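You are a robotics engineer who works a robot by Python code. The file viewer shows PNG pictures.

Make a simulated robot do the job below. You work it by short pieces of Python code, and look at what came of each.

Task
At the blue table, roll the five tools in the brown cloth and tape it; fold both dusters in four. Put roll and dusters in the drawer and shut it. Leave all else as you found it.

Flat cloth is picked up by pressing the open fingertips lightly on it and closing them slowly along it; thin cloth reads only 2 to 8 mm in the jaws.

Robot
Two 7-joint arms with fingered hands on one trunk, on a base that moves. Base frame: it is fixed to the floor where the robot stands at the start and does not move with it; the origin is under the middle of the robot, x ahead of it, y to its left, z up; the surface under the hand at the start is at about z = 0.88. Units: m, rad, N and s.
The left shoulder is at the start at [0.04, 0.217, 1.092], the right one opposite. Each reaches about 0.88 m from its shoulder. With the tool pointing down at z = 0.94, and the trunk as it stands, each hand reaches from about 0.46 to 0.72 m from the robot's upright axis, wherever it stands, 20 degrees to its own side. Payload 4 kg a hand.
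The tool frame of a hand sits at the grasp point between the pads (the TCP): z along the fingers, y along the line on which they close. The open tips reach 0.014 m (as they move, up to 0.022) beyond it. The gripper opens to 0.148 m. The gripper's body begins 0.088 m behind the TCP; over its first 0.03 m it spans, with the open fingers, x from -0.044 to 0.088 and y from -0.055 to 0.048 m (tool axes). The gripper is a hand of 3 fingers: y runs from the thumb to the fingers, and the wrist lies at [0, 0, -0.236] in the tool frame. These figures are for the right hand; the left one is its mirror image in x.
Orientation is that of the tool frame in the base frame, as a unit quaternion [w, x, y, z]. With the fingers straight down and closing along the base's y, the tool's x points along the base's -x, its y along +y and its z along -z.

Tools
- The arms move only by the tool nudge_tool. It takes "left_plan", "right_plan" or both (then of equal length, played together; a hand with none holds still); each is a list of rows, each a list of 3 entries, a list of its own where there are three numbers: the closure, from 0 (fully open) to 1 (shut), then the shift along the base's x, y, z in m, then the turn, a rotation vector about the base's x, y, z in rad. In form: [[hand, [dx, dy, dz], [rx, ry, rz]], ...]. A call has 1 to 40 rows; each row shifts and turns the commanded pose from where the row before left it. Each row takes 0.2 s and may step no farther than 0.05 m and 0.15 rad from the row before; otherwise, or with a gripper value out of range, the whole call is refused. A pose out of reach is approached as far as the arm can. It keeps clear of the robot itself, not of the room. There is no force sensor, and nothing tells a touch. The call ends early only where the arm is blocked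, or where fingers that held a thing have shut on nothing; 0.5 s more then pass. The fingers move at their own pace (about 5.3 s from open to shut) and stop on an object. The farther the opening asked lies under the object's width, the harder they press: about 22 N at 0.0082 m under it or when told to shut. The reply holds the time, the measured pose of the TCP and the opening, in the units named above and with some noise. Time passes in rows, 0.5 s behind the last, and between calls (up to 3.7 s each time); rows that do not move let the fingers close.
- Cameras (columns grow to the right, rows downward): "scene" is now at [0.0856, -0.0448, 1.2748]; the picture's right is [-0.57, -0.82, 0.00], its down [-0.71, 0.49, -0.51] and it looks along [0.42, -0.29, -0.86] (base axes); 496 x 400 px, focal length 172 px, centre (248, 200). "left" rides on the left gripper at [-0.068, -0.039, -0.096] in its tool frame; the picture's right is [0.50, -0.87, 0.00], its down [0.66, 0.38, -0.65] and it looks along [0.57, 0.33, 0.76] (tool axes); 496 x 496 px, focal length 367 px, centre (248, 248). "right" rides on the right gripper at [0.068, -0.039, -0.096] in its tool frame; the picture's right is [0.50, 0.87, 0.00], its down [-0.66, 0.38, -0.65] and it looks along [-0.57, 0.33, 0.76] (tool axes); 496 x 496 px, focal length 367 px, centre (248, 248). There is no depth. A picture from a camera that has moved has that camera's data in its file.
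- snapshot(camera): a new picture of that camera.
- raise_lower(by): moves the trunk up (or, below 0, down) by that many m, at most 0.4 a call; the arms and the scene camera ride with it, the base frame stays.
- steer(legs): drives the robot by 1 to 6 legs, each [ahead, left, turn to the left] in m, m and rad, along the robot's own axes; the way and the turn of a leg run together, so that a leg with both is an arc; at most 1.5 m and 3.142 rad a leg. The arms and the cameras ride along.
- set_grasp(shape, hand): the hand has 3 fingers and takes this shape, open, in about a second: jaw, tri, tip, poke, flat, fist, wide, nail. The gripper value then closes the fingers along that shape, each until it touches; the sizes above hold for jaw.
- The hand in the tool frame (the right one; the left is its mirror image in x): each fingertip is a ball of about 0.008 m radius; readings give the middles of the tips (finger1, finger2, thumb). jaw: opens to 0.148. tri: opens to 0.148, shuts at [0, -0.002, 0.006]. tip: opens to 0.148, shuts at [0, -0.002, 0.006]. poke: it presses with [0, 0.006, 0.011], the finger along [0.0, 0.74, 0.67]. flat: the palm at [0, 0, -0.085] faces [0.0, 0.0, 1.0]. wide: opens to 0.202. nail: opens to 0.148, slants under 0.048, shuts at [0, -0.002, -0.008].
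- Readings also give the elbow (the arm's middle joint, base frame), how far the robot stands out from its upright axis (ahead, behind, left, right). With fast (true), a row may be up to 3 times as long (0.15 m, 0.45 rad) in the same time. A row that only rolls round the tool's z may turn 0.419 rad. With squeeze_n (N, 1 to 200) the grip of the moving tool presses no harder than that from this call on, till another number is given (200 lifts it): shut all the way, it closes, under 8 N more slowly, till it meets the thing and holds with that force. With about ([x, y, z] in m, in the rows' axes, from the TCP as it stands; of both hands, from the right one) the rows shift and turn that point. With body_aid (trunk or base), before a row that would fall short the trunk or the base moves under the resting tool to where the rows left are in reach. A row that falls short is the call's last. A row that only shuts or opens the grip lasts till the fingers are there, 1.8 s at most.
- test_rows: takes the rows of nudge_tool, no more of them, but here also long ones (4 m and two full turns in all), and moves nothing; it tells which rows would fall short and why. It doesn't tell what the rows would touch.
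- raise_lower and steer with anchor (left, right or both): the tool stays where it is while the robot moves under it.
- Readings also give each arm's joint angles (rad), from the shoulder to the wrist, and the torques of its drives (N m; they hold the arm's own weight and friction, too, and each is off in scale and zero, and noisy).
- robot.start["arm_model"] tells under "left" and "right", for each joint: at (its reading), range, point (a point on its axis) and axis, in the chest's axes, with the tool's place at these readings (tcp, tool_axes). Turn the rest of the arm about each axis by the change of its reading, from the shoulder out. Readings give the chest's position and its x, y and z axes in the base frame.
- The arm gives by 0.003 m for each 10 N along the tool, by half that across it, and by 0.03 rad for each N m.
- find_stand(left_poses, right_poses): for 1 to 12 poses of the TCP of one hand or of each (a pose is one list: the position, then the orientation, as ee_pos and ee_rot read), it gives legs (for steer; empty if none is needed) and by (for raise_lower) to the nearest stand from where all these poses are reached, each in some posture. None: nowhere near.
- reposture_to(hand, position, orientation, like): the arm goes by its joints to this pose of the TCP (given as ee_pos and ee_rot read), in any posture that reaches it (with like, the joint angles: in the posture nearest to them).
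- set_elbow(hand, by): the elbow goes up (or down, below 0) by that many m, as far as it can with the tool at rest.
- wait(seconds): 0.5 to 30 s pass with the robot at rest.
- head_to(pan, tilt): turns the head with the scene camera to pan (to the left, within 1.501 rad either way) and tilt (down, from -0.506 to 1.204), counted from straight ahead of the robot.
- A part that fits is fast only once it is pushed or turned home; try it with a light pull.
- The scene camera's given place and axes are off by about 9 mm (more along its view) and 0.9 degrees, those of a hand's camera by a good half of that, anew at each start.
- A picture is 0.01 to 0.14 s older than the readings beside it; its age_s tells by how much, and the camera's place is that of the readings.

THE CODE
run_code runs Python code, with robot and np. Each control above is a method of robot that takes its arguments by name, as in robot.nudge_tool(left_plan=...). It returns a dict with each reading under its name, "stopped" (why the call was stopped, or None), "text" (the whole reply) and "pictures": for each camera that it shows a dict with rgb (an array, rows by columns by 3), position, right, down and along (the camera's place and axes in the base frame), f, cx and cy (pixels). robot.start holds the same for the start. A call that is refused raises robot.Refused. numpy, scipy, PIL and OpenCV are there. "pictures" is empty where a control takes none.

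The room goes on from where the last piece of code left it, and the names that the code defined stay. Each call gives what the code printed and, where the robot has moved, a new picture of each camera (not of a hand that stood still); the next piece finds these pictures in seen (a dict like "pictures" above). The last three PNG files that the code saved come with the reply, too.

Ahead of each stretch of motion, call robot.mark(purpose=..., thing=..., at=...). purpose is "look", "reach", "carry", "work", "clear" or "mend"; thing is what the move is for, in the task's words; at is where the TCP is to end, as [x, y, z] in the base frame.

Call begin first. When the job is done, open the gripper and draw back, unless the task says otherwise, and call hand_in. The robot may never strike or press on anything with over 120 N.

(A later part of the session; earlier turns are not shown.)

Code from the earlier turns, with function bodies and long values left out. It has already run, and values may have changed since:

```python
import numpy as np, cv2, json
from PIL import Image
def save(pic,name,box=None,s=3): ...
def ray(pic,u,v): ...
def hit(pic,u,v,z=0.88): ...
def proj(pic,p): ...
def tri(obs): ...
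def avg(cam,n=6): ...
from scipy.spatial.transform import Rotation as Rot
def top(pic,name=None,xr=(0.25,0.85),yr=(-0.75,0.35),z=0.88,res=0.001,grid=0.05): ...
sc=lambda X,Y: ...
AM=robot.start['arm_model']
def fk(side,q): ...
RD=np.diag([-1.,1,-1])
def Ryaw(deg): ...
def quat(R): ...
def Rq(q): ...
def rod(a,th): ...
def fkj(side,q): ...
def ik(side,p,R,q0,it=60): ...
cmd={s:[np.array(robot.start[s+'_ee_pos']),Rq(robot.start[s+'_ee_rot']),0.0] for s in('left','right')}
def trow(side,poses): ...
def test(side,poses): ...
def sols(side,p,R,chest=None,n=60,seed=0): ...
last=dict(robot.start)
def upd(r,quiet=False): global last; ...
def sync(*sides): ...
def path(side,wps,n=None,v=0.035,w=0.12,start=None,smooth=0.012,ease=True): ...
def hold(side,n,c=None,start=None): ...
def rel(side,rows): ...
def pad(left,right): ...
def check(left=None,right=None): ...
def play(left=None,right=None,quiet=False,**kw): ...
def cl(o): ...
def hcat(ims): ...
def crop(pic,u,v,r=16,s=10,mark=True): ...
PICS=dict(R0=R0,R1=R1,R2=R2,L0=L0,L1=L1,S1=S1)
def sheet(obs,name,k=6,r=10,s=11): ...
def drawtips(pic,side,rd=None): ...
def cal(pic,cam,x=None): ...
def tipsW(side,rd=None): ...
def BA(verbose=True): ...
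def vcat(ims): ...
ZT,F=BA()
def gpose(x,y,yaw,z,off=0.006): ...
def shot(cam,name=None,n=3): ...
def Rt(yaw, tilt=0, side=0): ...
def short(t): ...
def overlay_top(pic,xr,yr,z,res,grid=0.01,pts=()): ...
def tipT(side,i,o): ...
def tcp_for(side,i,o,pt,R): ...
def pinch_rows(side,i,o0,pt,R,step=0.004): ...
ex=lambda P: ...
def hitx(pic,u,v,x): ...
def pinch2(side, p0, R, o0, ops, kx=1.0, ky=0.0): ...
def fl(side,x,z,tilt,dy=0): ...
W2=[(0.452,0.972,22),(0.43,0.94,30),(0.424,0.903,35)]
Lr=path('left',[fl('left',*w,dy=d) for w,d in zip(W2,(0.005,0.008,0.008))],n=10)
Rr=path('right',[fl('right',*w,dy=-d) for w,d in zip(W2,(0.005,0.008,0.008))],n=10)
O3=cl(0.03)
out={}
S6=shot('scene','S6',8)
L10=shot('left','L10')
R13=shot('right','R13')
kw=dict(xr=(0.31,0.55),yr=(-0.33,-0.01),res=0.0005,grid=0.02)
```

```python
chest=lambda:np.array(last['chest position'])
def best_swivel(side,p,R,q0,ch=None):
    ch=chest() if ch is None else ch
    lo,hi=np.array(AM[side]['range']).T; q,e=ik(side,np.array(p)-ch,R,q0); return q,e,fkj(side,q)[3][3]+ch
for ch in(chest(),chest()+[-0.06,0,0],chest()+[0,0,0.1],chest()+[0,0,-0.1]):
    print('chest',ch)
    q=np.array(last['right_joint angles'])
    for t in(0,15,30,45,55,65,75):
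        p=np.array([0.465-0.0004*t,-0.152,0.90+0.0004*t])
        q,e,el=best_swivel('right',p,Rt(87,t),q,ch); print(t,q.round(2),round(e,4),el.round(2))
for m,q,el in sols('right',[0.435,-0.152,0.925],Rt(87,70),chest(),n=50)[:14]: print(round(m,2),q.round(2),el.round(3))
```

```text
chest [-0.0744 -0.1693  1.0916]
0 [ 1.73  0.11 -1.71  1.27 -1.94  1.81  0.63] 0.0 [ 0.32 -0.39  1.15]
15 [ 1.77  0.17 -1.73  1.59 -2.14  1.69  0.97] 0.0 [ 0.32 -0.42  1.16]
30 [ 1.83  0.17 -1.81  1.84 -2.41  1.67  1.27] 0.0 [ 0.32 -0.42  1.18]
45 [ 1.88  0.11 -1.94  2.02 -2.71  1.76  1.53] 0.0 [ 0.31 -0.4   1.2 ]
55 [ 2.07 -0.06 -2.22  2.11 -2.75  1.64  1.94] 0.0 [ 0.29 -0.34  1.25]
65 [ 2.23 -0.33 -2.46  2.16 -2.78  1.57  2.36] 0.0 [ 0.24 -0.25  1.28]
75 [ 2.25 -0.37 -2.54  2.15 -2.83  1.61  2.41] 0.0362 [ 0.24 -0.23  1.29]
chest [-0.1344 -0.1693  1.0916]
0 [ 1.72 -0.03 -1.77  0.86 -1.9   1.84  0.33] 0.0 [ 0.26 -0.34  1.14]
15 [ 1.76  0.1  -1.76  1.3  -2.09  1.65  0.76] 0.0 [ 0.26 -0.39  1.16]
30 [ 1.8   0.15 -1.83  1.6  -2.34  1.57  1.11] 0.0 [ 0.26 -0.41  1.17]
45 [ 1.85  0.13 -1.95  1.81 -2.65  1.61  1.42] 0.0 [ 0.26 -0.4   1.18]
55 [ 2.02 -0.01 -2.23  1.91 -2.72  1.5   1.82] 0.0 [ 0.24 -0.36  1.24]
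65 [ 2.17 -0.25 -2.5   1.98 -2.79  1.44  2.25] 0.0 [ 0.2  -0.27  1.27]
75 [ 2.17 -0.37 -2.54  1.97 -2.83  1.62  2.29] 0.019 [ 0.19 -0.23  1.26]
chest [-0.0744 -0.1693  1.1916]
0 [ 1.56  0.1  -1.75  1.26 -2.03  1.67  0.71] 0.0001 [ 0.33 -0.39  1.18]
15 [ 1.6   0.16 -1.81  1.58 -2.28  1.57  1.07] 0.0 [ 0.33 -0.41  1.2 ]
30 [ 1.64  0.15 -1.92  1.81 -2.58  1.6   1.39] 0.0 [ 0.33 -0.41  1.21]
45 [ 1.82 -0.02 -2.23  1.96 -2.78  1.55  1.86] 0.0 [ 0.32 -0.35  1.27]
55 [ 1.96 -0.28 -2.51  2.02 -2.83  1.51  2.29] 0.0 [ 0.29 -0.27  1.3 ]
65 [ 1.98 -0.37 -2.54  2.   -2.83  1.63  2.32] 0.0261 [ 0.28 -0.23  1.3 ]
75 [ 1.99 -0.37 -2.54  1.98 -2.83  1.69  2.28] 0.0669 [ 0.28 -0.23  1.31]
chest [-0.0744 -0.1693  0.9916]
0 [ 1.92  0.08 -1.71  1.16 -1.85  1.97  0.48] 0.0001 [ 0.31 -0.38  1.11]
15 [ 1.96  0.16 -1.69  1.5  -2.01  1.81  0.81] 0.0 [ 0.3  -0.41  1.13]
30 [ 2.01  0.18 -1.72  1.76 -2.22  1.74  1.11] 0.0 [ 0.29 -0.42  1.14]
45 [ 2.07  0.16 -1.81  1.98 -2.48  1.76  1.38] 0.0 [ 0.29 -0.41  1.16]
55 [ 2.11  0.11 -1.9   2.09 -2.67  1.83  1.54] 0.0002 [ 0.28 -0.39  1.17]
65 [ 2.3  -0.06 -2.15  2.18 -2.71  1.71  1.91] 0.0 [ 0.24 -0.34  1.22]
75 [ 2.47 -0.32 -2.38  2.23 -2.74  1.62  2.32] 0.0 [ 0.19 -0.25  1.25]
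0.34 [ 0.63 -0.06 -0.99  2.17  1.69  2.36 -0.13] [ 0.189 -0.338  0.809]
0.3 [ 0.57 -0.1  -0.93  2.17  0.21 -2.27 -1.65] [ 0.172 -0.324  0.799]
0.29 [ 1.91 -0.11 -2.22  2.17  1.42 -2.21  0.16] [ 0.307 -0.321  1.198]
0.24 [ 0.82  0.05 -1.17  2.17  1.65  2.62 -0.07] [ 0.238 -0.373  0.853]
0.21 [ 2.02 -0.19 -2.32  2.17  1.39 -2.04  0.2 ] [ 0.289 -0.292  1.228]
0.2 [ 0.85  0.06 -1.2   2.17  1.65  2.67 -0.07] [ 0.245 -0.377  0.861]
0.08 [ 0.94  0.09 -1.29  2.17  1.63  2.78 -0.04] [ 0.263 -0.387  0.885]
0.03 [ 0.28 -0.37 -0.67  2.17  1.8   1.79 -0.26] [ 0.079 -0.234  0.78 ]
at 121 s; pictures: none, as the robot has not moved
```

```python
sync()
oG=0.085
robot.mark(purpose='reach',thing='tool bundle in the brown cloth',at=[0.457,-0.152,0.897])
Lr=path('left',[([0.45,0.10,0.99],Rt(87,5),None)],n=9)
Rr=path('right',[([0.455,-0.158,0.96],Rt(87,5),cl(oG))],n=9)
print(short(check(Lr,Rr)))
r=play(Lr,Rr,quiet=True)
R14=shot('right','R14',6)
r=play(None,path('right',[([0.456,-0.152,0.93],Rt(87,5),cl(oG))],n=4))
R15=shot('right','R15',6)
def sweep(pa,pb,xr,yr,zs,res=0.0005,win=15):
    sc=[]
    def hp(im):
        g=cv2.cvtColor(im,cv2.COLOR_RGB2GRAY).astype(np.float32); return cv2.GaussianBlur(g,(0,0),0.7)-cv2.GaussianBlur(g,(0,0),3)
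    for z in zs:
        a=hp(top(pa,None,xr,yr,z,res,0)); b=hp(top(pb,None,xr,yr,z,res,0))
        f=lambda x:cv2.blur(x,(win,win))
        sc.append(f(a*b)/np.sqrt(f(a*a)*f(b*b)+1e-4))
    return np.array(sc)
zs=np.arange(0.874,0.92,0.0005); xr=(0.39,0.51); yr=(-0.26,-0.08)
SC=sweep(R14,R15,xr,yr,zs)
import matplotlib; matplotlib.use('Agg'); import matplotlib.pyplot as plt
fig,ax=plt.subplots(2,2,figsize=(14,10))
Z=zs[SC.argmax(0)]; Z[SC.max(0)<0.4]=np.nan
ax[0,0].imshow((Z-ZT)*1000,extent=(yr[1],yr[0],xr[0],xr[1]),vmin=-2,vmax=35,cmap='turbo')
ax[0,1].imshow(top(R15,None,xr,yr,0.89,0.0005,0),extent=(yr[1],yr[0],xr[0],xr[1]))
for k,(y0,y1) in enumerate([(-0.135,-0.155),(-0.16,-0.185)]):
    c0,c1=int((yr[1]-y0)/0.0005),int((yr[1]-y1)/0.0005)
    ax[1,k].imshow(SC[:,:,c0:c1].mean(2)[::-1,::-1],extent=(xr[0],xr[1],zs[0],zs[-1]),vmin=0)
plt.tight_layout();plt.savefig('a.png',dpi=90);plt.close()
```

```text
every row is in reach
t=124.7 stopped: None | base [-0.0804, -0.1693, 0.0] chest [-0.0742, -0.168, 1.0916]
  left [0.4509 0.1004 0.9898] err mm [ 0.9  0.4 -0.2] rot [ 0.3 -0.   0. ] open 0.0454 q [ 2.03  0.78 -1.85  1.64 -1.91  1.87  0.18]
     tips [[0.4376, 0.1277, 0.9826], [0.4356, 0.0748, 0.982], [0.4808, 0.0981, 0.9867]] tau [20.69, -3.59, 4.32, -2.26, -0.13, -0.03, 0.0]
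  right [ 0.4557 -0.1515  0.9312] err mm [-0.3  0.5  1.2] rot [-0.1  0.1 -0. ] open 0.0839 q [ 1.81  0.14 -1.69  1.42 -1.99  1.82  0.75]
     tips [[0.4285, -0.1933, 0.9231], [0.4328, -0.1085, 0.9235], [0.5054, -0.1532, 0.9291]] tau [19.75, 0.69, 7.37, -1.96, -0.16, -0.09, 0.06]
Traceback (most recent call last):
  File "code47", line 23, in <module>
    import matplotlib; matplotlib.use('Agg'); import matplotlib.pyplot as plt
    ^^^^^^^^^^^^^^^^^
ModuleNotFoundError: No module named 'matplotlib'
at 125 s; pictures: scene, right, left
```

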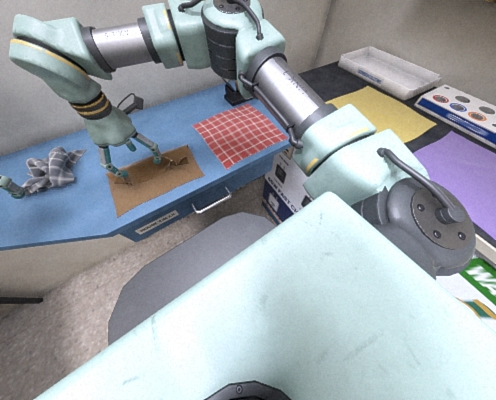

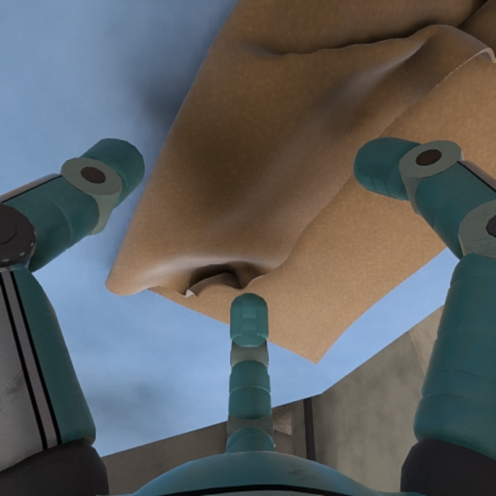

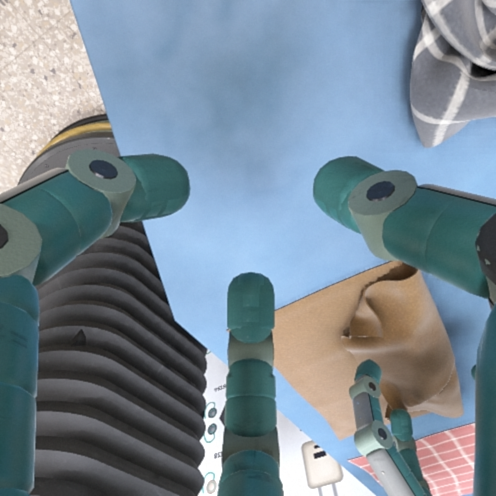

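```python
def hmap(pa,pb,xr,yr,zs,res=0.0005,win=15,thr=0.35,vmax=40,s=2):
    SC=sweep(pa,pb,xr,yr,zs,res,win); Z=(zs[SC.argmax(0)]-ZT)*1000
    im=cv2.applyColorMap(np.clip((Z+2)/(vmax+2)*255,0,255).astype(np.uint8),cv2.COLORMAP_TURBO)[...,::-1].copy(); im[SC.max(0)<thr]=0
    return SC,Z,cv2.resize(im,None,fx=s,fy=s,interpolation=cv2.INTER_NEAREST)
def profile(SC,zs,xr,yr,y0,y1,res=0.0005,s=5):
    c0,c1=int((yr[1]-y0)/res),int((yr[1]-y1)/res); A=SC[:,:,c0:c1].mean(2)[::-1,::-1]
    im=cv2.resize(np.clip(A*400,0,255).astype(np.uint8),None,fx=s,fy=s*(zs[1]-zs[0])/res,interpolation=cv2.INTER_NEAREST); im=cv2.cvtColor(im,cv2.COLOR_GRAY2RGB)
    for x in np.arange(np.ceil(xr[0]*100)/100,xr[1],0.01):
        c=int((x-xr[0])/res*s); cv2.line(im,(c,0),(c,im.shape[0]),(0,120,0),1); cv2.putText(im,'%.2f'%x,(c+2,12),0,0.45,(255,255,0),1)
    for z in np.arange(0.88,zs[-1],0.01):
        c=int((zs[-1]-z)/res*s); cv2.line(im,(0,c),(im.shape[1],c),(0,120,0),1); cv2.putText(im,'%.2f'%z,(2,c-2),0,0.45,(255,255,0),1)
    return im
SC,Z,im=hmap(R14,R15,xr,yr,zs)
Image.fromarray(hcat([im,top(R15,None,xr,yr,0.89,0.00025,0.01)])).save('a.png')
Image.fromarray(vcat([profile(SC,zs,xr,yr,-0.135,-0.16),profile(SC,zs,xr,yr,-0.165,-0.19)])).save('b.png')
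```

```text
at 125 s; pictures: a.png, b.png
```

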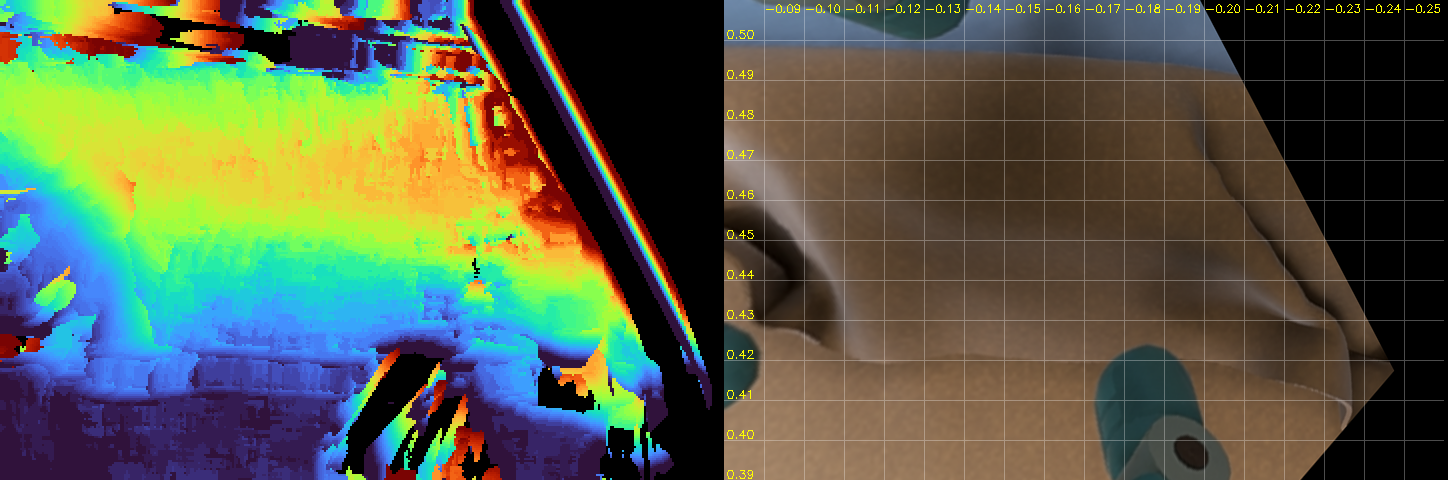

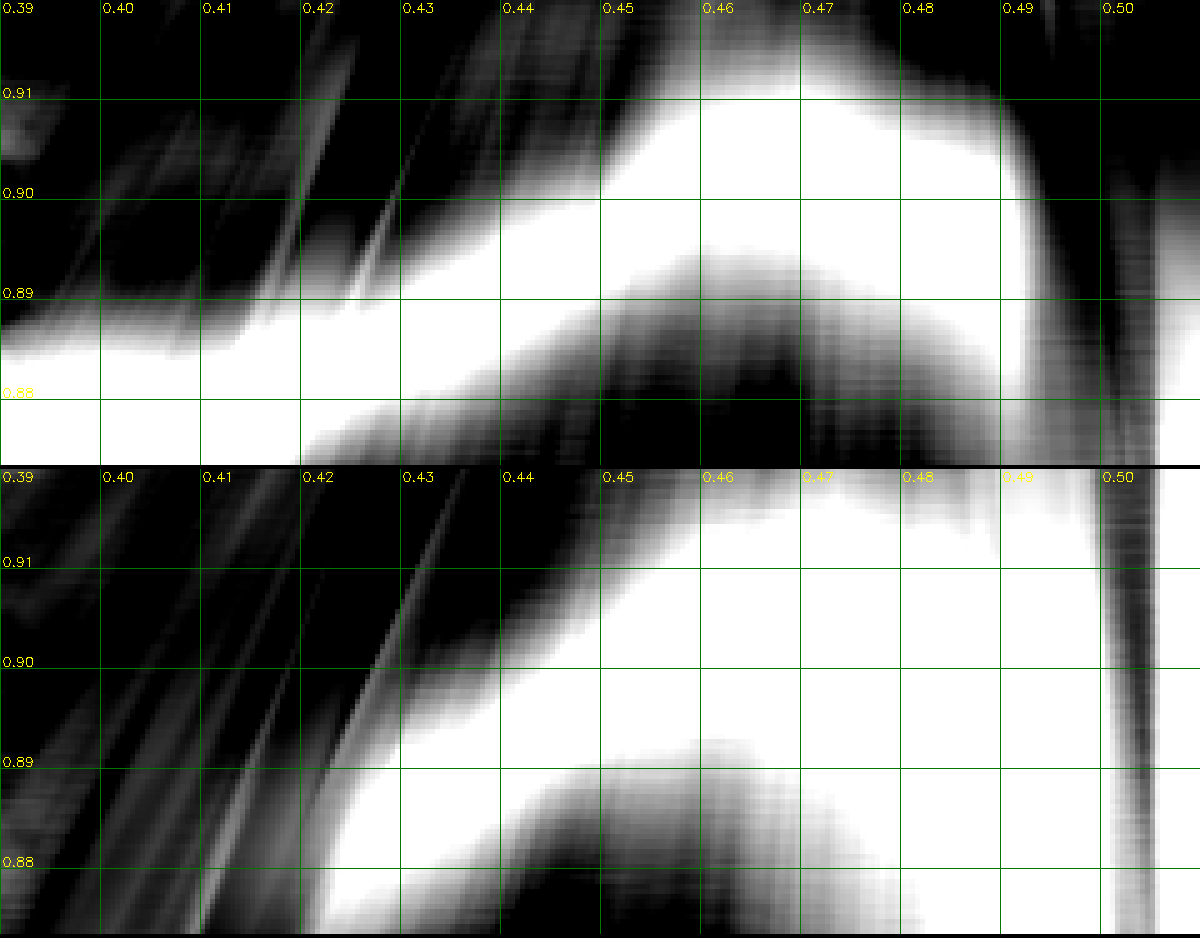

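```python
sync('right')
RG=Rt(87,0)
pG=np.array([0.4575,-0.152,0.8980])
Rr=path('right',[(pG+[0,0,0.012],RG,cl(oG)),(pG,RG,cl(oG))],n=6,smooth=0.003)
ops=np.arange(0.08,0.047,-0.005)
Rr+=[(pG+[0.004*(i+1)/len(ops),0,0],RG,cl(o)) for i,o in enumerate(ops)]
Rr+=Rr[-1:]
r=play(None,Rr,squeeze_n=10)
L11=shot('left','L11'); S6=shot('scene','S6',8)
save(S6,'b.png',(90,115,220,225),9)
```

```text
t=128.6 stopped: None | base [-0.0804, -0.1693, 0.0] chest [-0.0753, -0.168, 1.0917]
  left [0.4504 0.1006 0.99  ] err mm [0.4 0.6 0. ] rot [ 0.3 -0.   0. ] open 0.0454 q [ 2.03  0.78 -1.85  1.64 -1.91  1.87  0.18]
     tips [[0.4371, 0.1279, 0.9828], [0.4351, 0.075, 0.9822], [0.4803, 0.0983, 0.9869]] tau [20.16, -4.19, 4.26, -2.69, -0.15, -0.1, -0.11]
  right [ 0.4609 -0.1518  0.901 ] err mm [-0.6  0.2  3. ] rot [ 0.1 -0.2 -0.1] open 0.054 q [ 1.74  0.11 -1.71  1.31 -1.95  1.81  0.66]
     tips [[0.4409, -0.1722, 0.8973], [0.4433, -0.1299, 0.8976], [0.4999, -0.1539, 0.8959]] tau [17.43, 0.43, 5.18, -1.92, -0.33, -0.19, -0.02]
at 132 s; pictures: scene, right, b.png
```

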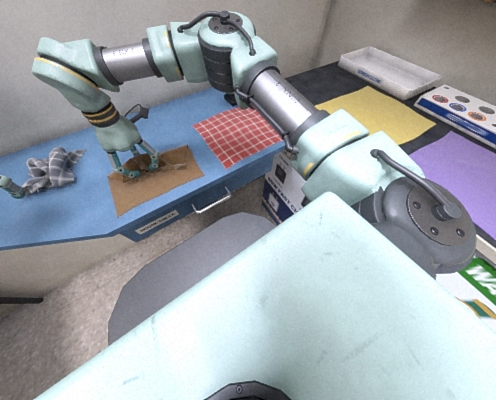

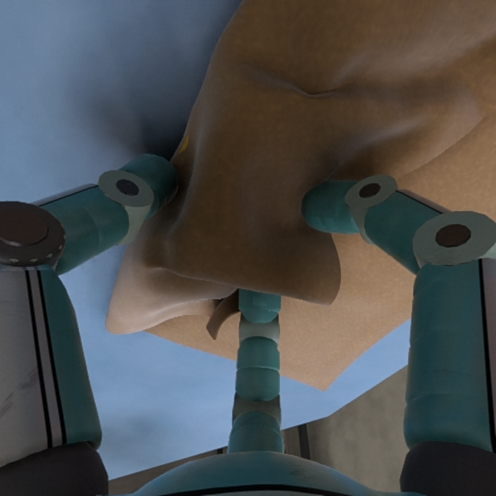

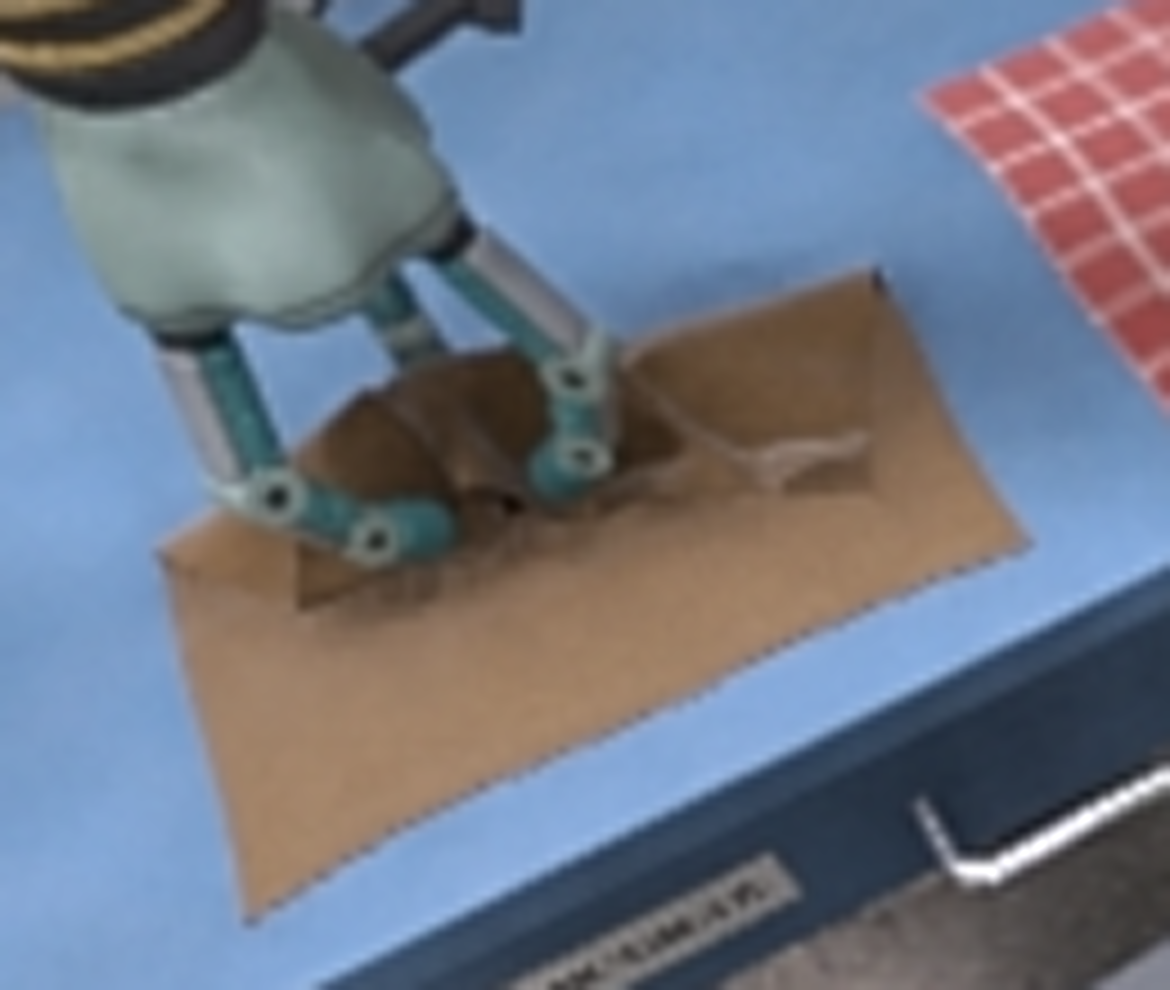

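```python
FO=np.array([0,0.018,0.005])
def gp(x,z,t,c=None):
    R=Rt(87,t); return (np.array([x,-0.151,z])-R@FO,R,cmd['right'][2] if c is None else c)
robot.mark(purpose='work',thing='roll the tools in the brown cloth',at=gp(0.432,0.90,65)[0].tolist())
Rr=[gp(0.4425,0.895,2),gp(0.442,0.897,6),gp(0.441,0.898,12),gp(0.440,0.899,18),gp(0.439,0.899,24),gp(0.4385,0.899,28)]
r=play(None,Rr,squeeze_n=8)
L11=shot('left','L11'); S6=shot('scene','S6',8)
save(S6,'b.png',(90,115,220,225),9); save(L11,'a.png',(270,240,496,460),4)
```

```text
t=133.3 stopped: None | base [-0.0804, -0.1693, 0.0] chest [-0.0745, -0.1679, 1.0917]
  left [0.4508 0.1007 0.9899] err mm [ 0.8  0.7 -0.1] rot [0.3 0.1 0. ] open 0.0454 q [ 2.03  0.78 -1.85  1.64 -1.91  1.87  0.18]
     tips [[0.4375, 0.128, 0.9828], [0.4354, 0.0751, 0.9822], [0.4807, 0.0984, 0.9867]] tau [20.24, -4.14, 4.49, -3.5, -0.03, 0.02, 0.02]
  right [ 0.4526 -0.152   0.9119] err mm [ 0.6 -0.3  0. ] rot [-0.  -0.3 -0. ] open 0.0472 q [ 1.82  0.18 -1.78  1.83 -2.4   1.7   1.23]
     tips [[0.44, -0.1781, 0.8992], [0.4431, -0.1232, 0.8994], [0.4831, -0.1527, 0.9221]] tau [18.63, 1.54, 7.66, -1.7, -0.38, -0.08, -0.04]
at 133 s; pictures: scene, right, b.png, a.png
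```

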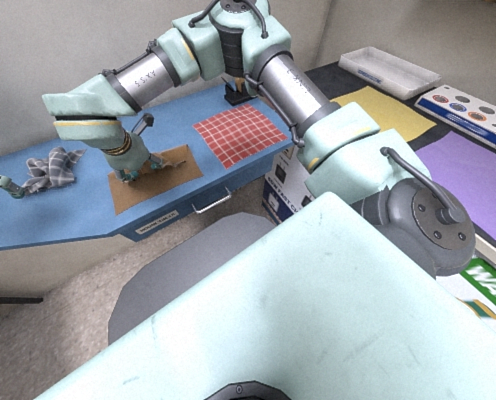

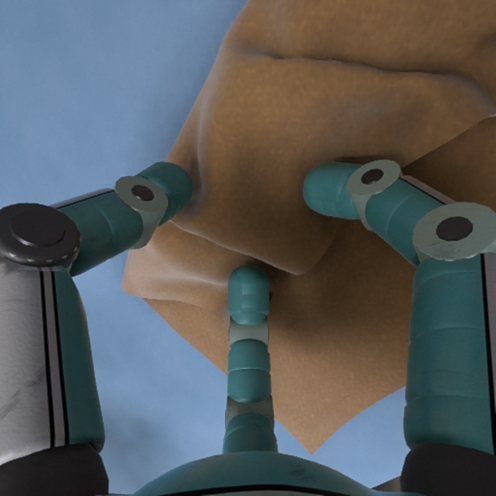

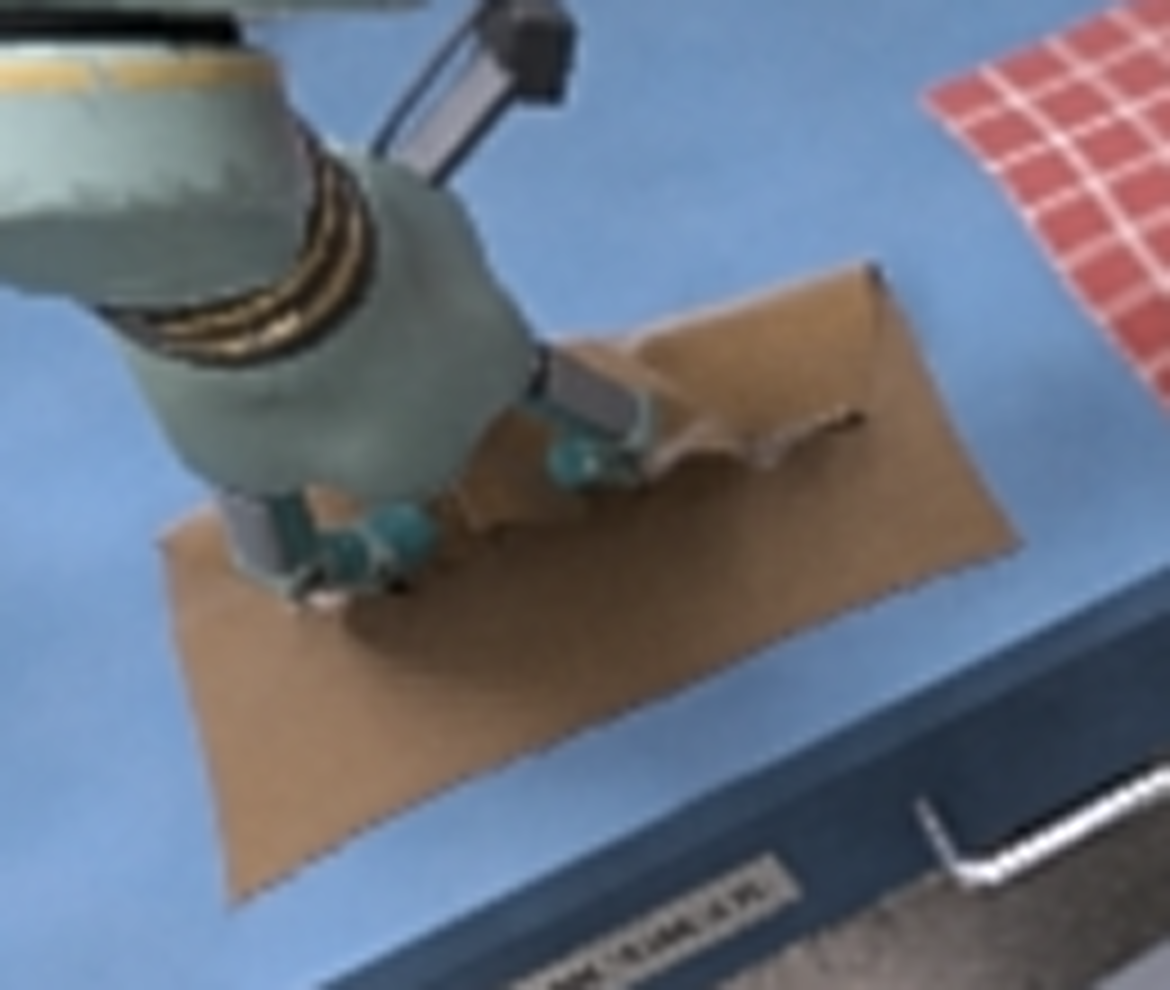

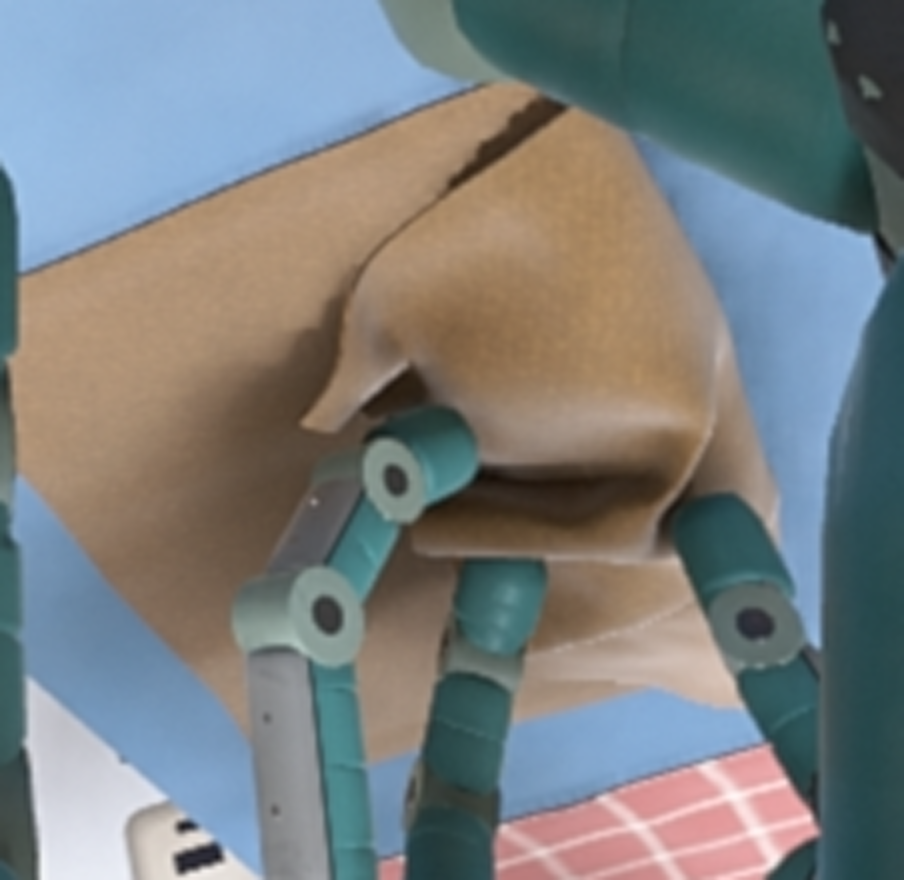

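```python
robot.mark(purpose='clear',thing='tool bundle',at=[0.43,-0.16,0.955])
Rr=[gp(0.435,0.901,27,cl(0.06)),gp(0.431,0.906,25,cl(0.066))]
Rr+=path('right',[([0.447,-0.152,0.935],Rt(87,14),cl(0.075))],n=4,start=Rr[-1])
r=play(None,Rr,quiet=True); R15=shot('right','R15',5)
r=play(None,path('right',[([0.435,-0.175,0.955],Rt(87,6),cl(0.085))],n=4)); R14=shot('right','R14',5)
S6=shot('scene','S6',8); save(S6,'c.png',(90,115,220,225),9)
zs=np.arange(0.874,0.935,0.0005); xr=(0.39,0.52); yr=(-0.26,-0.06)
SC,Z,im=hmap(R14,R15,xr,yr,zs,vmax=50)
Image.fromarray(hcat([im,top(R14,None,xr,yr,0.895,0.00025,0.01)])).save('a.png')
def prof(Z,SC,xr,yr,ys,res=0.0005,step=0.005):
    xs=np.arange(xr[0]+step,xr[1]-step/2,step); print('   x   '+' '.join('%3d'%round(x*1000) for x in xs))
    for y in ys:
        c=int((yr[1]-y)/res); row=[]
        for x in xs:
            rr=int((xr[1]-x)/res); s=SC[:,rr,max(c-5,0):c+5].mean(1); row.append('%3d'%round((zs[s.argmax()]-ZT)*1000) if s.max()>0.45 else '  .')
        print('%.3f '%y+' '.join(row))
prof(Z,SC,xr,yr,np.arange(-0.08,-0.25,-0.02))
```

```text
t=136.2 stopped: None | base [-0.0804, -0.1693, 0.0] chest [-0.0744, -0.1681, 1.0917]
  left [0.4508 0.1006 0.9898] err mm [ 0.8  0.6 -0.2] rot [0.3 0.1 0. ] open 0.0454 q [ 2.03  0.78 -1.85  1.64 -1.91  1.87  0.18]
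     tips [[0.4375, 0.1279, 0.9827], [0.4354, 0.075, 0.9821], [0.4807, 0.0983, 0.9866]] tau [20.23, -3.79, 4.48, -2.93, -0.01, -0.04, 0.05]
  right [ 0.4346 -0.1752  0.9552] err mm [-0.4 -0.2  0.2] rot [ 0.3 -0.2  0.1] open 0.0846 q [ 1.86  0.22 -1.67  1.57 -1.97  1.83  0.81]
     tips [[0.4079, -0.218, 0.9459], [0.4133, -0.1312, 0.947], [0.4845, -0.1777, 0.955]] tau [19.36, 1.26, 7.5, -2.47, 0.01, -0.01, -0.03]
   x   395 400 405 410 415 420 425 430 435 440 445 450 455 460 465 470 475 480 485 490 495 500 505 510 515
-0.080  -5  -5   .   .   .   .   .   .  56  -2   1   0  -1   7   6  15  13  17  20  18  18  33  49  49  48
-0.100  -5  -5  -5  -5  -5  -5  -4   6   7   6   6   7   8  11  14  16  21  24  25  35  51  56  56   .   .
-0.120  -4   0  -2  -3  -3  -4   1   6   6   6  20  18  20  22  22  25  28  29  55   .  12  56   .  21  30
-0.140  -5  -3  -5  -2  -2   .  18  20  21  23  23  31  33  34  35  37  36  38  35   .   .   .   .   .   2
-0.160  -3  -2  -1  -1  -1  -5  -5   6   6  23  20  19  23  34  35  34  28  24  16  12  -2   .  28   0  -5
-0.180   .   .   .   .   .   .  -5   2   2   3   8  11  16  19  20  26  27  51  47  23   .  33  29   .   7
-0.200   .   .  -4  -2  10  19  16  11   8   9  15  16  22  23  23  24  24  26  11  10   .   .   .   .   .
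-0.220  -4  -4   .   .   .  12  14  17   4   6   9  10  13  17   .   .   .   .   .   .   .   .   .   .   .
-0.240   .   .   .   .   9   .   .   .   .   .   .   .   .   .   .   .   .   .   .   .   .   .   .   .   .
at 136 s; pictures: scene, right, c.png, a.png
```

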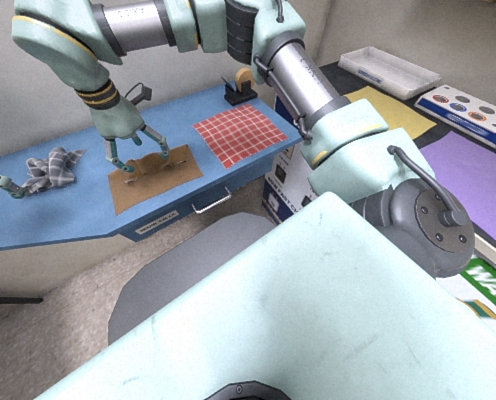

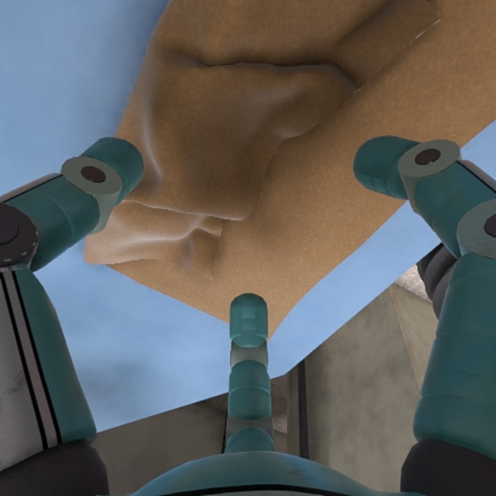

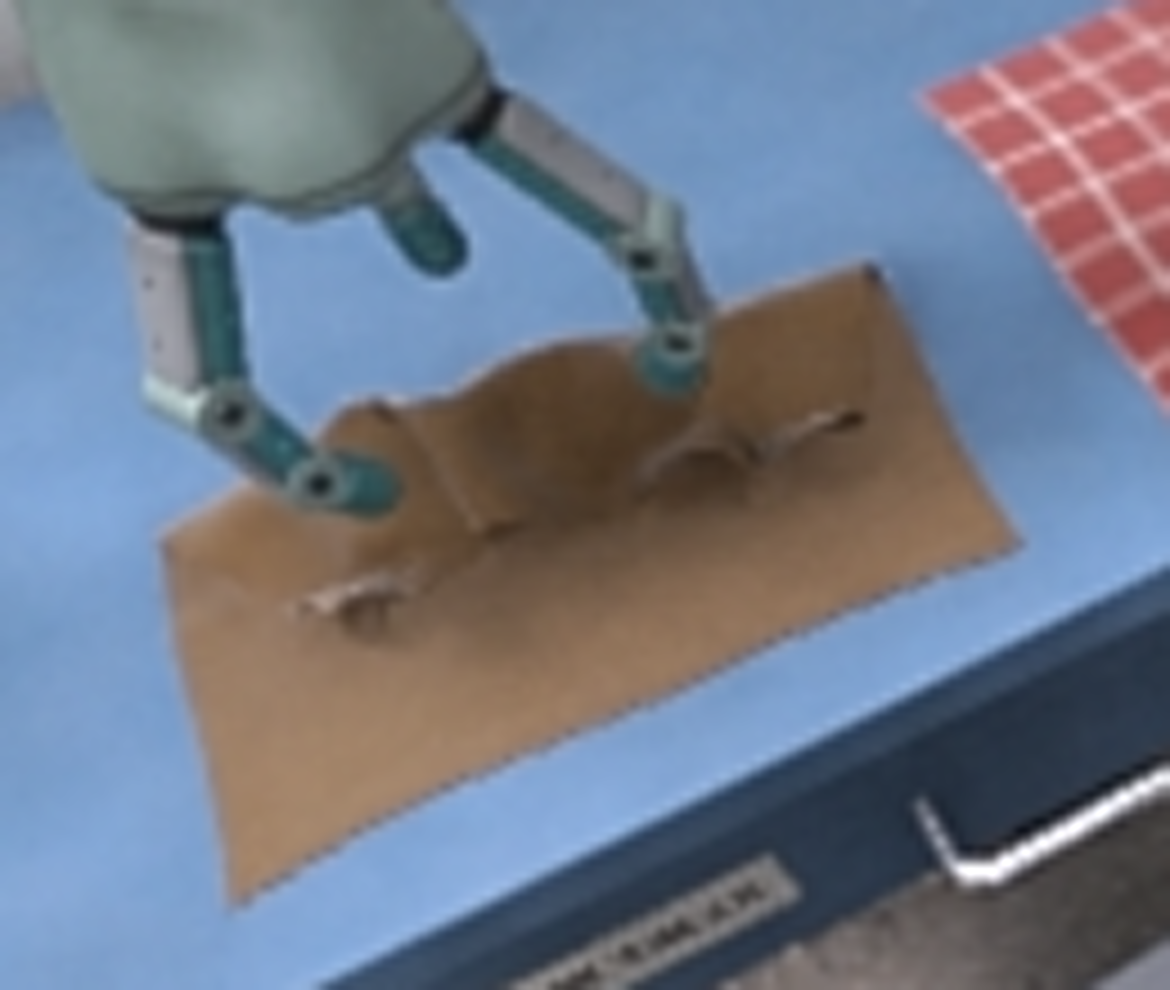

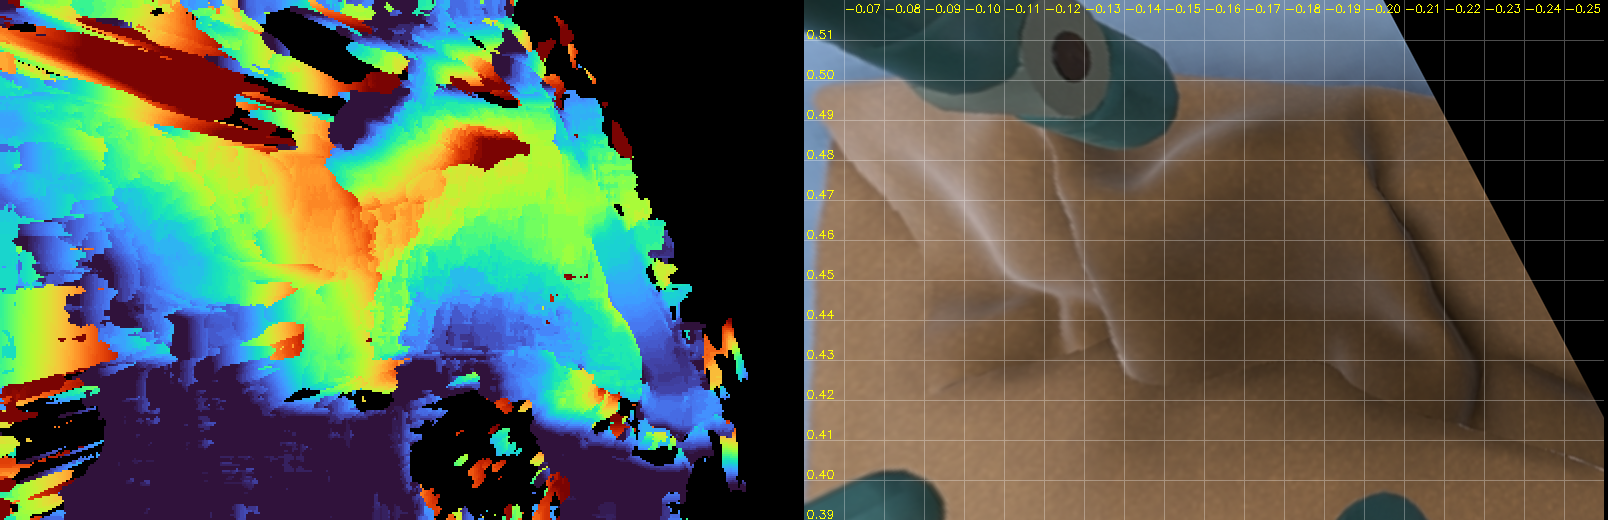

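```python
L11=shot('left','L11')
kw=dict(xr=(0.29,0.53),yr=(-0.33,-0.01),res=0.0005,grid=0.02)
Image.fromarray(vcat([hcat([top(L11,None,z=ZT+0.001,**kw),top(R14,None,z=ZT+0.001,**kw)]),top(S6,None,z=ZT+0.001,**kw)])).save('a.png')
def rad(o): return (o+0.016)/2
def pair_pose(side,mid,n,o,third,tilt=4,yaw=None):
    """mid: 3D middle of the two gathering tips; n: horizontal unit vector into the cloth; third: which digit points away ('thumb','f1','f2')"""
    n=np.array([n[0],n[1],0.]);n/=np.linalg.norm(n)
    i={'f1':0,'f2':1,'thumb':2}[third]; t=tipT(side,i,o); d=RD@t; a0=np.arctan2(d[1],d[0])
    R=Rot.from_euler('z',np.arctan2(-n[1],-n[0])-a0).as_matrix()@RD
    ax=np.cross(-n,[0,0,1.]); R=Rot.from_rotvec(ax*np.radians(tilt)).as_matrix()@R
    m=np.array([-t[0]/2,-t[1]/2,0.006])
    return np.array(mid)-R@m,R
for s in('left','right'):
    for th in('f1','f2','thumb'):
        p,R=pair_pose(s,[0.36,-0.24,0.8874],[1,-0.05],0.09,th); print(s,th,p,'yaw',np.degrees(np.arctan2(-R[0,1],R[1,1])).round(0),(np.array([tipT(s,i,0.09) for i in range(3)])@R.T+p).round(3).tolist())
```

```text
left f1 [ 0.334  -0.2387  0.8952] yaw 147.0 [[0.281, -0.236, 0.893], [0.358, -0.286, 0.887], [0.362, -0.194, 0.887]]
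left f2 [ 0.334  -0.2387  0.8952] yaw 27.0 [[0.362, -0.194, 0.887], [0.281, -0.236, 0.893], [0.358, -0.286, 0.887]]
left thumb [ 0.334  -0.2387  0.8952] yaw -93.0 [[0.358, -0.286, 0.887], [0.362, -0.194, 0.887], [0.281, -0.236, 0.893]]
right f1 [ 0.334  -0.2387  0.8952] yaw 27.0 [[0.281, -0.236, 0.893], [0.362, -0.194, 0.887], [0.358, -0.286, 0.887]]
right f2 [ 0.334  -0.2387  0.8952] yaw 147.0 [[0.358, -0.286, 0.887], [0.281, -0.236, 0.893], [0.362, -0.194, 0.887]]
right thumb [ 0.334  -0.2387  0.8952] yaw -93.0 [[0.362, -0.194, 0.887], [0.358, -0.286, 0.887], [0.281, -0.236, 0.893]]
at 136 s; pictures: a.png
```

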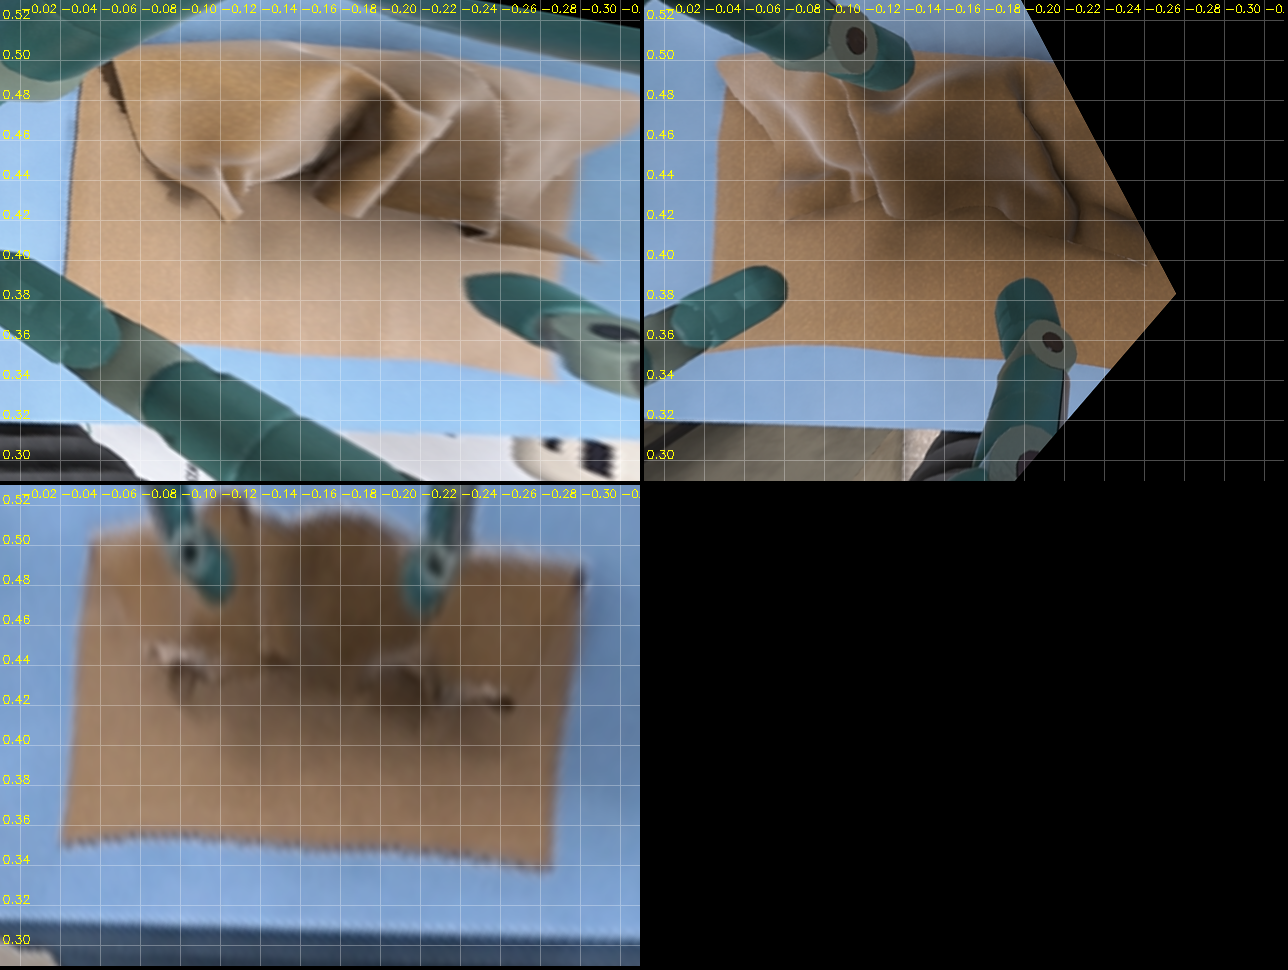

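```python
class Pinch:
    def __init__(s,side,a,b,into,third,z=0.8872,tilt=4,slide=0.0):
        a=np.array(a,float);b=np.array(b,float); s.side=side; s.third=third; s.tilt=tilt
        e=(b-a)/np.linalg.norm(b-a); n=np.array([-e[1],e[0]]); s.n=n*np.sign(n@np.array(into,float)); s.e=np.r_[e,0]
        s.o=np.linalg.norm(b-a)/0.866-0.016; s.mid=np.r_[(a+b)/2,z]; s.slide=slide
    def pose(s,o,dz=0):
        f=(s.o-max(o,0))/s.o
        p,R=pair_pose(s.side,s.mid+[0,0,dz]+s.e*s.slide*f,s.n,max(o,0),s.third,s.tilt); return p,R,(cl(o) if o>0.0115 else 1.0)
    def close(s,o_from=None,o_to=0.0,step=0.0048):
        o_from=s.o if o_from is None else o_from
        ops=list(np.arange(o_from-step,max(o_to,0.0115),-step))+([0.007,0.003,0,0] if o_to<=0 else [o_to])
        return [s.pose(o,0.0018*np.clip((0.045-o)/0.02,0,1)) for o in ops]
sync()
PRt=Pinch('right',(0.349,-0.281),(0.3595,-0.192),(1,0),'f1'); PLt=Pinch('left',(0.363,-0.048),(0.3655,-0.137),(1,0),'f1')
robot.mark(purpose='reach',thing='near edge of the brown cloth',at=PRt.pose(PRt.o)[0].tolist())
Rr=path('right',[PRt.pose(PRt.o,0.045),PRt.pose(PRt.o,0.012)],w=0.13,smooth=0.008)
Rr+=path('right',[PRt.pose(PRt.o)],n=3,start=Rr[-1],ease=False)
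p,R,c=PLt.pose(PLt.o,0.045)
Lr=path('left',[(p+[0,0.06,0],R,c)],n=len(Rr))
t=check(Lr,Rr); print(len(Rr),short(t))
if 'every row' in t: r=play(Lr,Rr,squeeze_n=200)
```

```text
17 every row is in reach
t=140.7 stopped: None | base [-0.0804, -0.1693, 0.0] chest [-0.075, -0.169, 1.0917]
  left [ 0.3394 -0.0332  0.9403] err mm [0.4 0.  0.3] rot [ 0.1 -0.2 -0.2] open 0.086 q [ 1.81  0.62 -1.6   1.99 -1.93  1.96  1.81]
     tips [[0.2876, -0.0345, 0.9369], [0.3651, -0.077, 0.9328], [0.3635, 0.0109, 0.9324]] tau [20.05, -0.66, 4.09, -2.18, -0.02, 0.11, -0.08]
  right [ 0.329  -0.2337  0.8968] err mm [-0.  -0.2  1.8] rot [ 0.4 -0.2 -0.1] open 0.0871 q [ 1.65  0.44 -1.53  1.98 -2.05  1.94  2.08]
     tips [[0.2776, -0.2271, 0.8941], [0.359, -0.1919, 0.8891], [0.3495, -0.282, 0.8904]] tau [15.55, 0.58, 6.34, -0.09, 0.29, 0.14, 0.03]
at 141 s; pictures: scene, right, left
```

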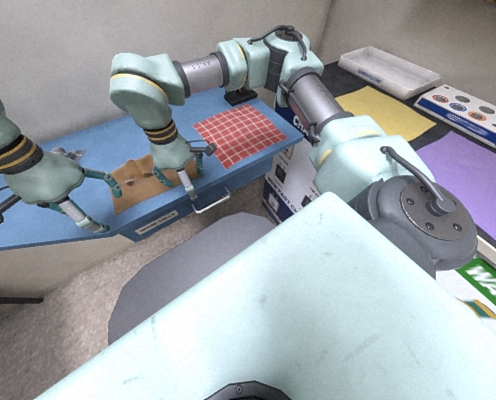

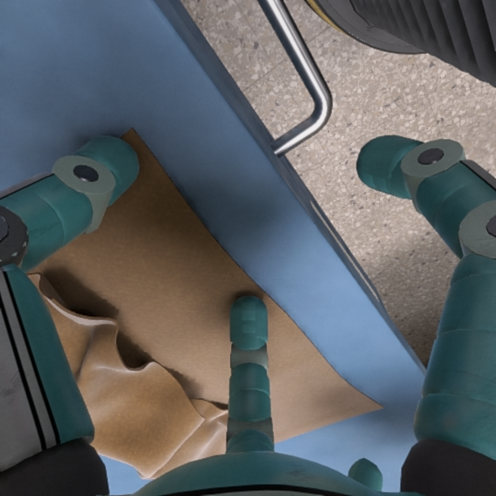

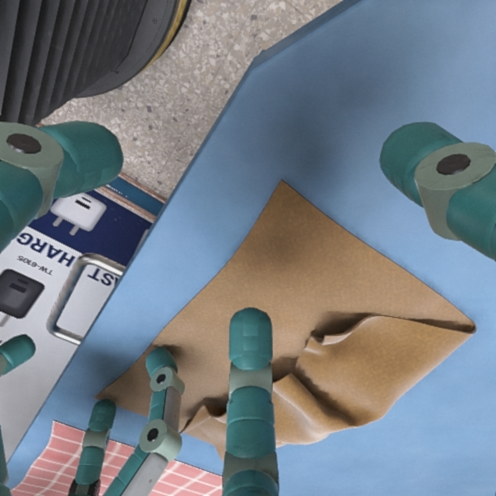

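```python
PICS['R16']=avg('right',2); PICS['L12']=avg('left',2)
robot.mark(purpose='work',thing='near edge of the brown cloth',at=PRt.pose(0)[0].tolist())
PRt.mid[2]-=0.0006
rollR=Rot.from_rotvec(np.radians([0.6,0,0])).as_matrix()
Rr=[(p,rollR@R,c) for p,R,c in PRt.close(o_to=0.06)]
r=play(None,Rr)
```

```text
t=143.0 stopped: None | base [-0.0804, -0.1694, 0.0] chest [-0.0748, -0.1691, 1.0917]
  left [ 0.3394 -0.0334  0.9398] err mm [ 0.4 -0.2 -0.2] rot [ 0.1 -0.2 -0.2] open 0.086 q [ 1.81  0.62 -1.6   1.99 -1.93  1.96  1.81]
     tips [[0.2876, -0.0347, 0.9364], [0.3651, -0.0772, 0.9323], [0.3635, 0.0107, 0.9319]] tau [20.74, -0.59, 4.43, -2.22, 0.1, 0.01, -0.03]
  right [ 0.3365 -0.2353  0.8954] err mm [ 0.7 -1.   1.5] rot [-0.2  0.1 -0.2] open 0.049 q [ 1.65  0.44 -1.54  1.95 -2.04  1.94  2.05]
     tips [[0.3098, -0.2316, 0.8925], [0.3536, -0.2117, 0.8916], [0.3482, -0.2641, 0.8897]] tau [16.5, -0.07, 6.76, 0.02, 0.49, -0.01, 0.01]
at 143 s; pictures: scene, right
```

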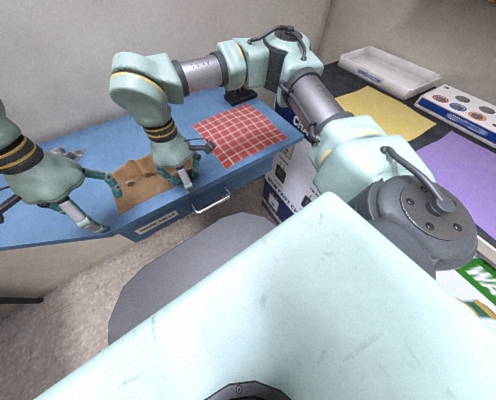

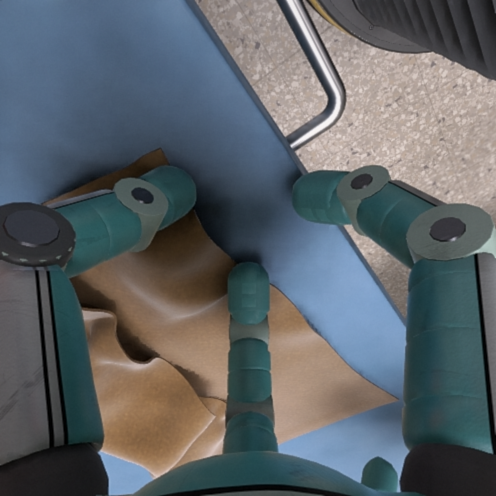

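```python
R17=shot('right','R17'); L13=shot('left','L13')
Image.fromarray(hcat([cv2.resize(R17['rgb'][130:430,100:400],None,fx=2.6,fy=2.6,interpolation=cv2.INTER_CUBIC),cv2.resize(L13['rgb'][310:460,70:220],None,fx=5.2,fy=5.2,interpolation=cv2.INTER_CUBIC)])).save('a.png')
print(last['right_fingertips'],cmd['right'][2],0.148*(1-cmd['right'][2]))
```

```text
[[0.0229, 0.0137, 0.0048], [-0.0252, 0.0149, 0.003], [0.0002, -0.0313, 0.0044]] 0.5945945945945945 0.06000000000000001
at 143 s; pictures: a.png
```

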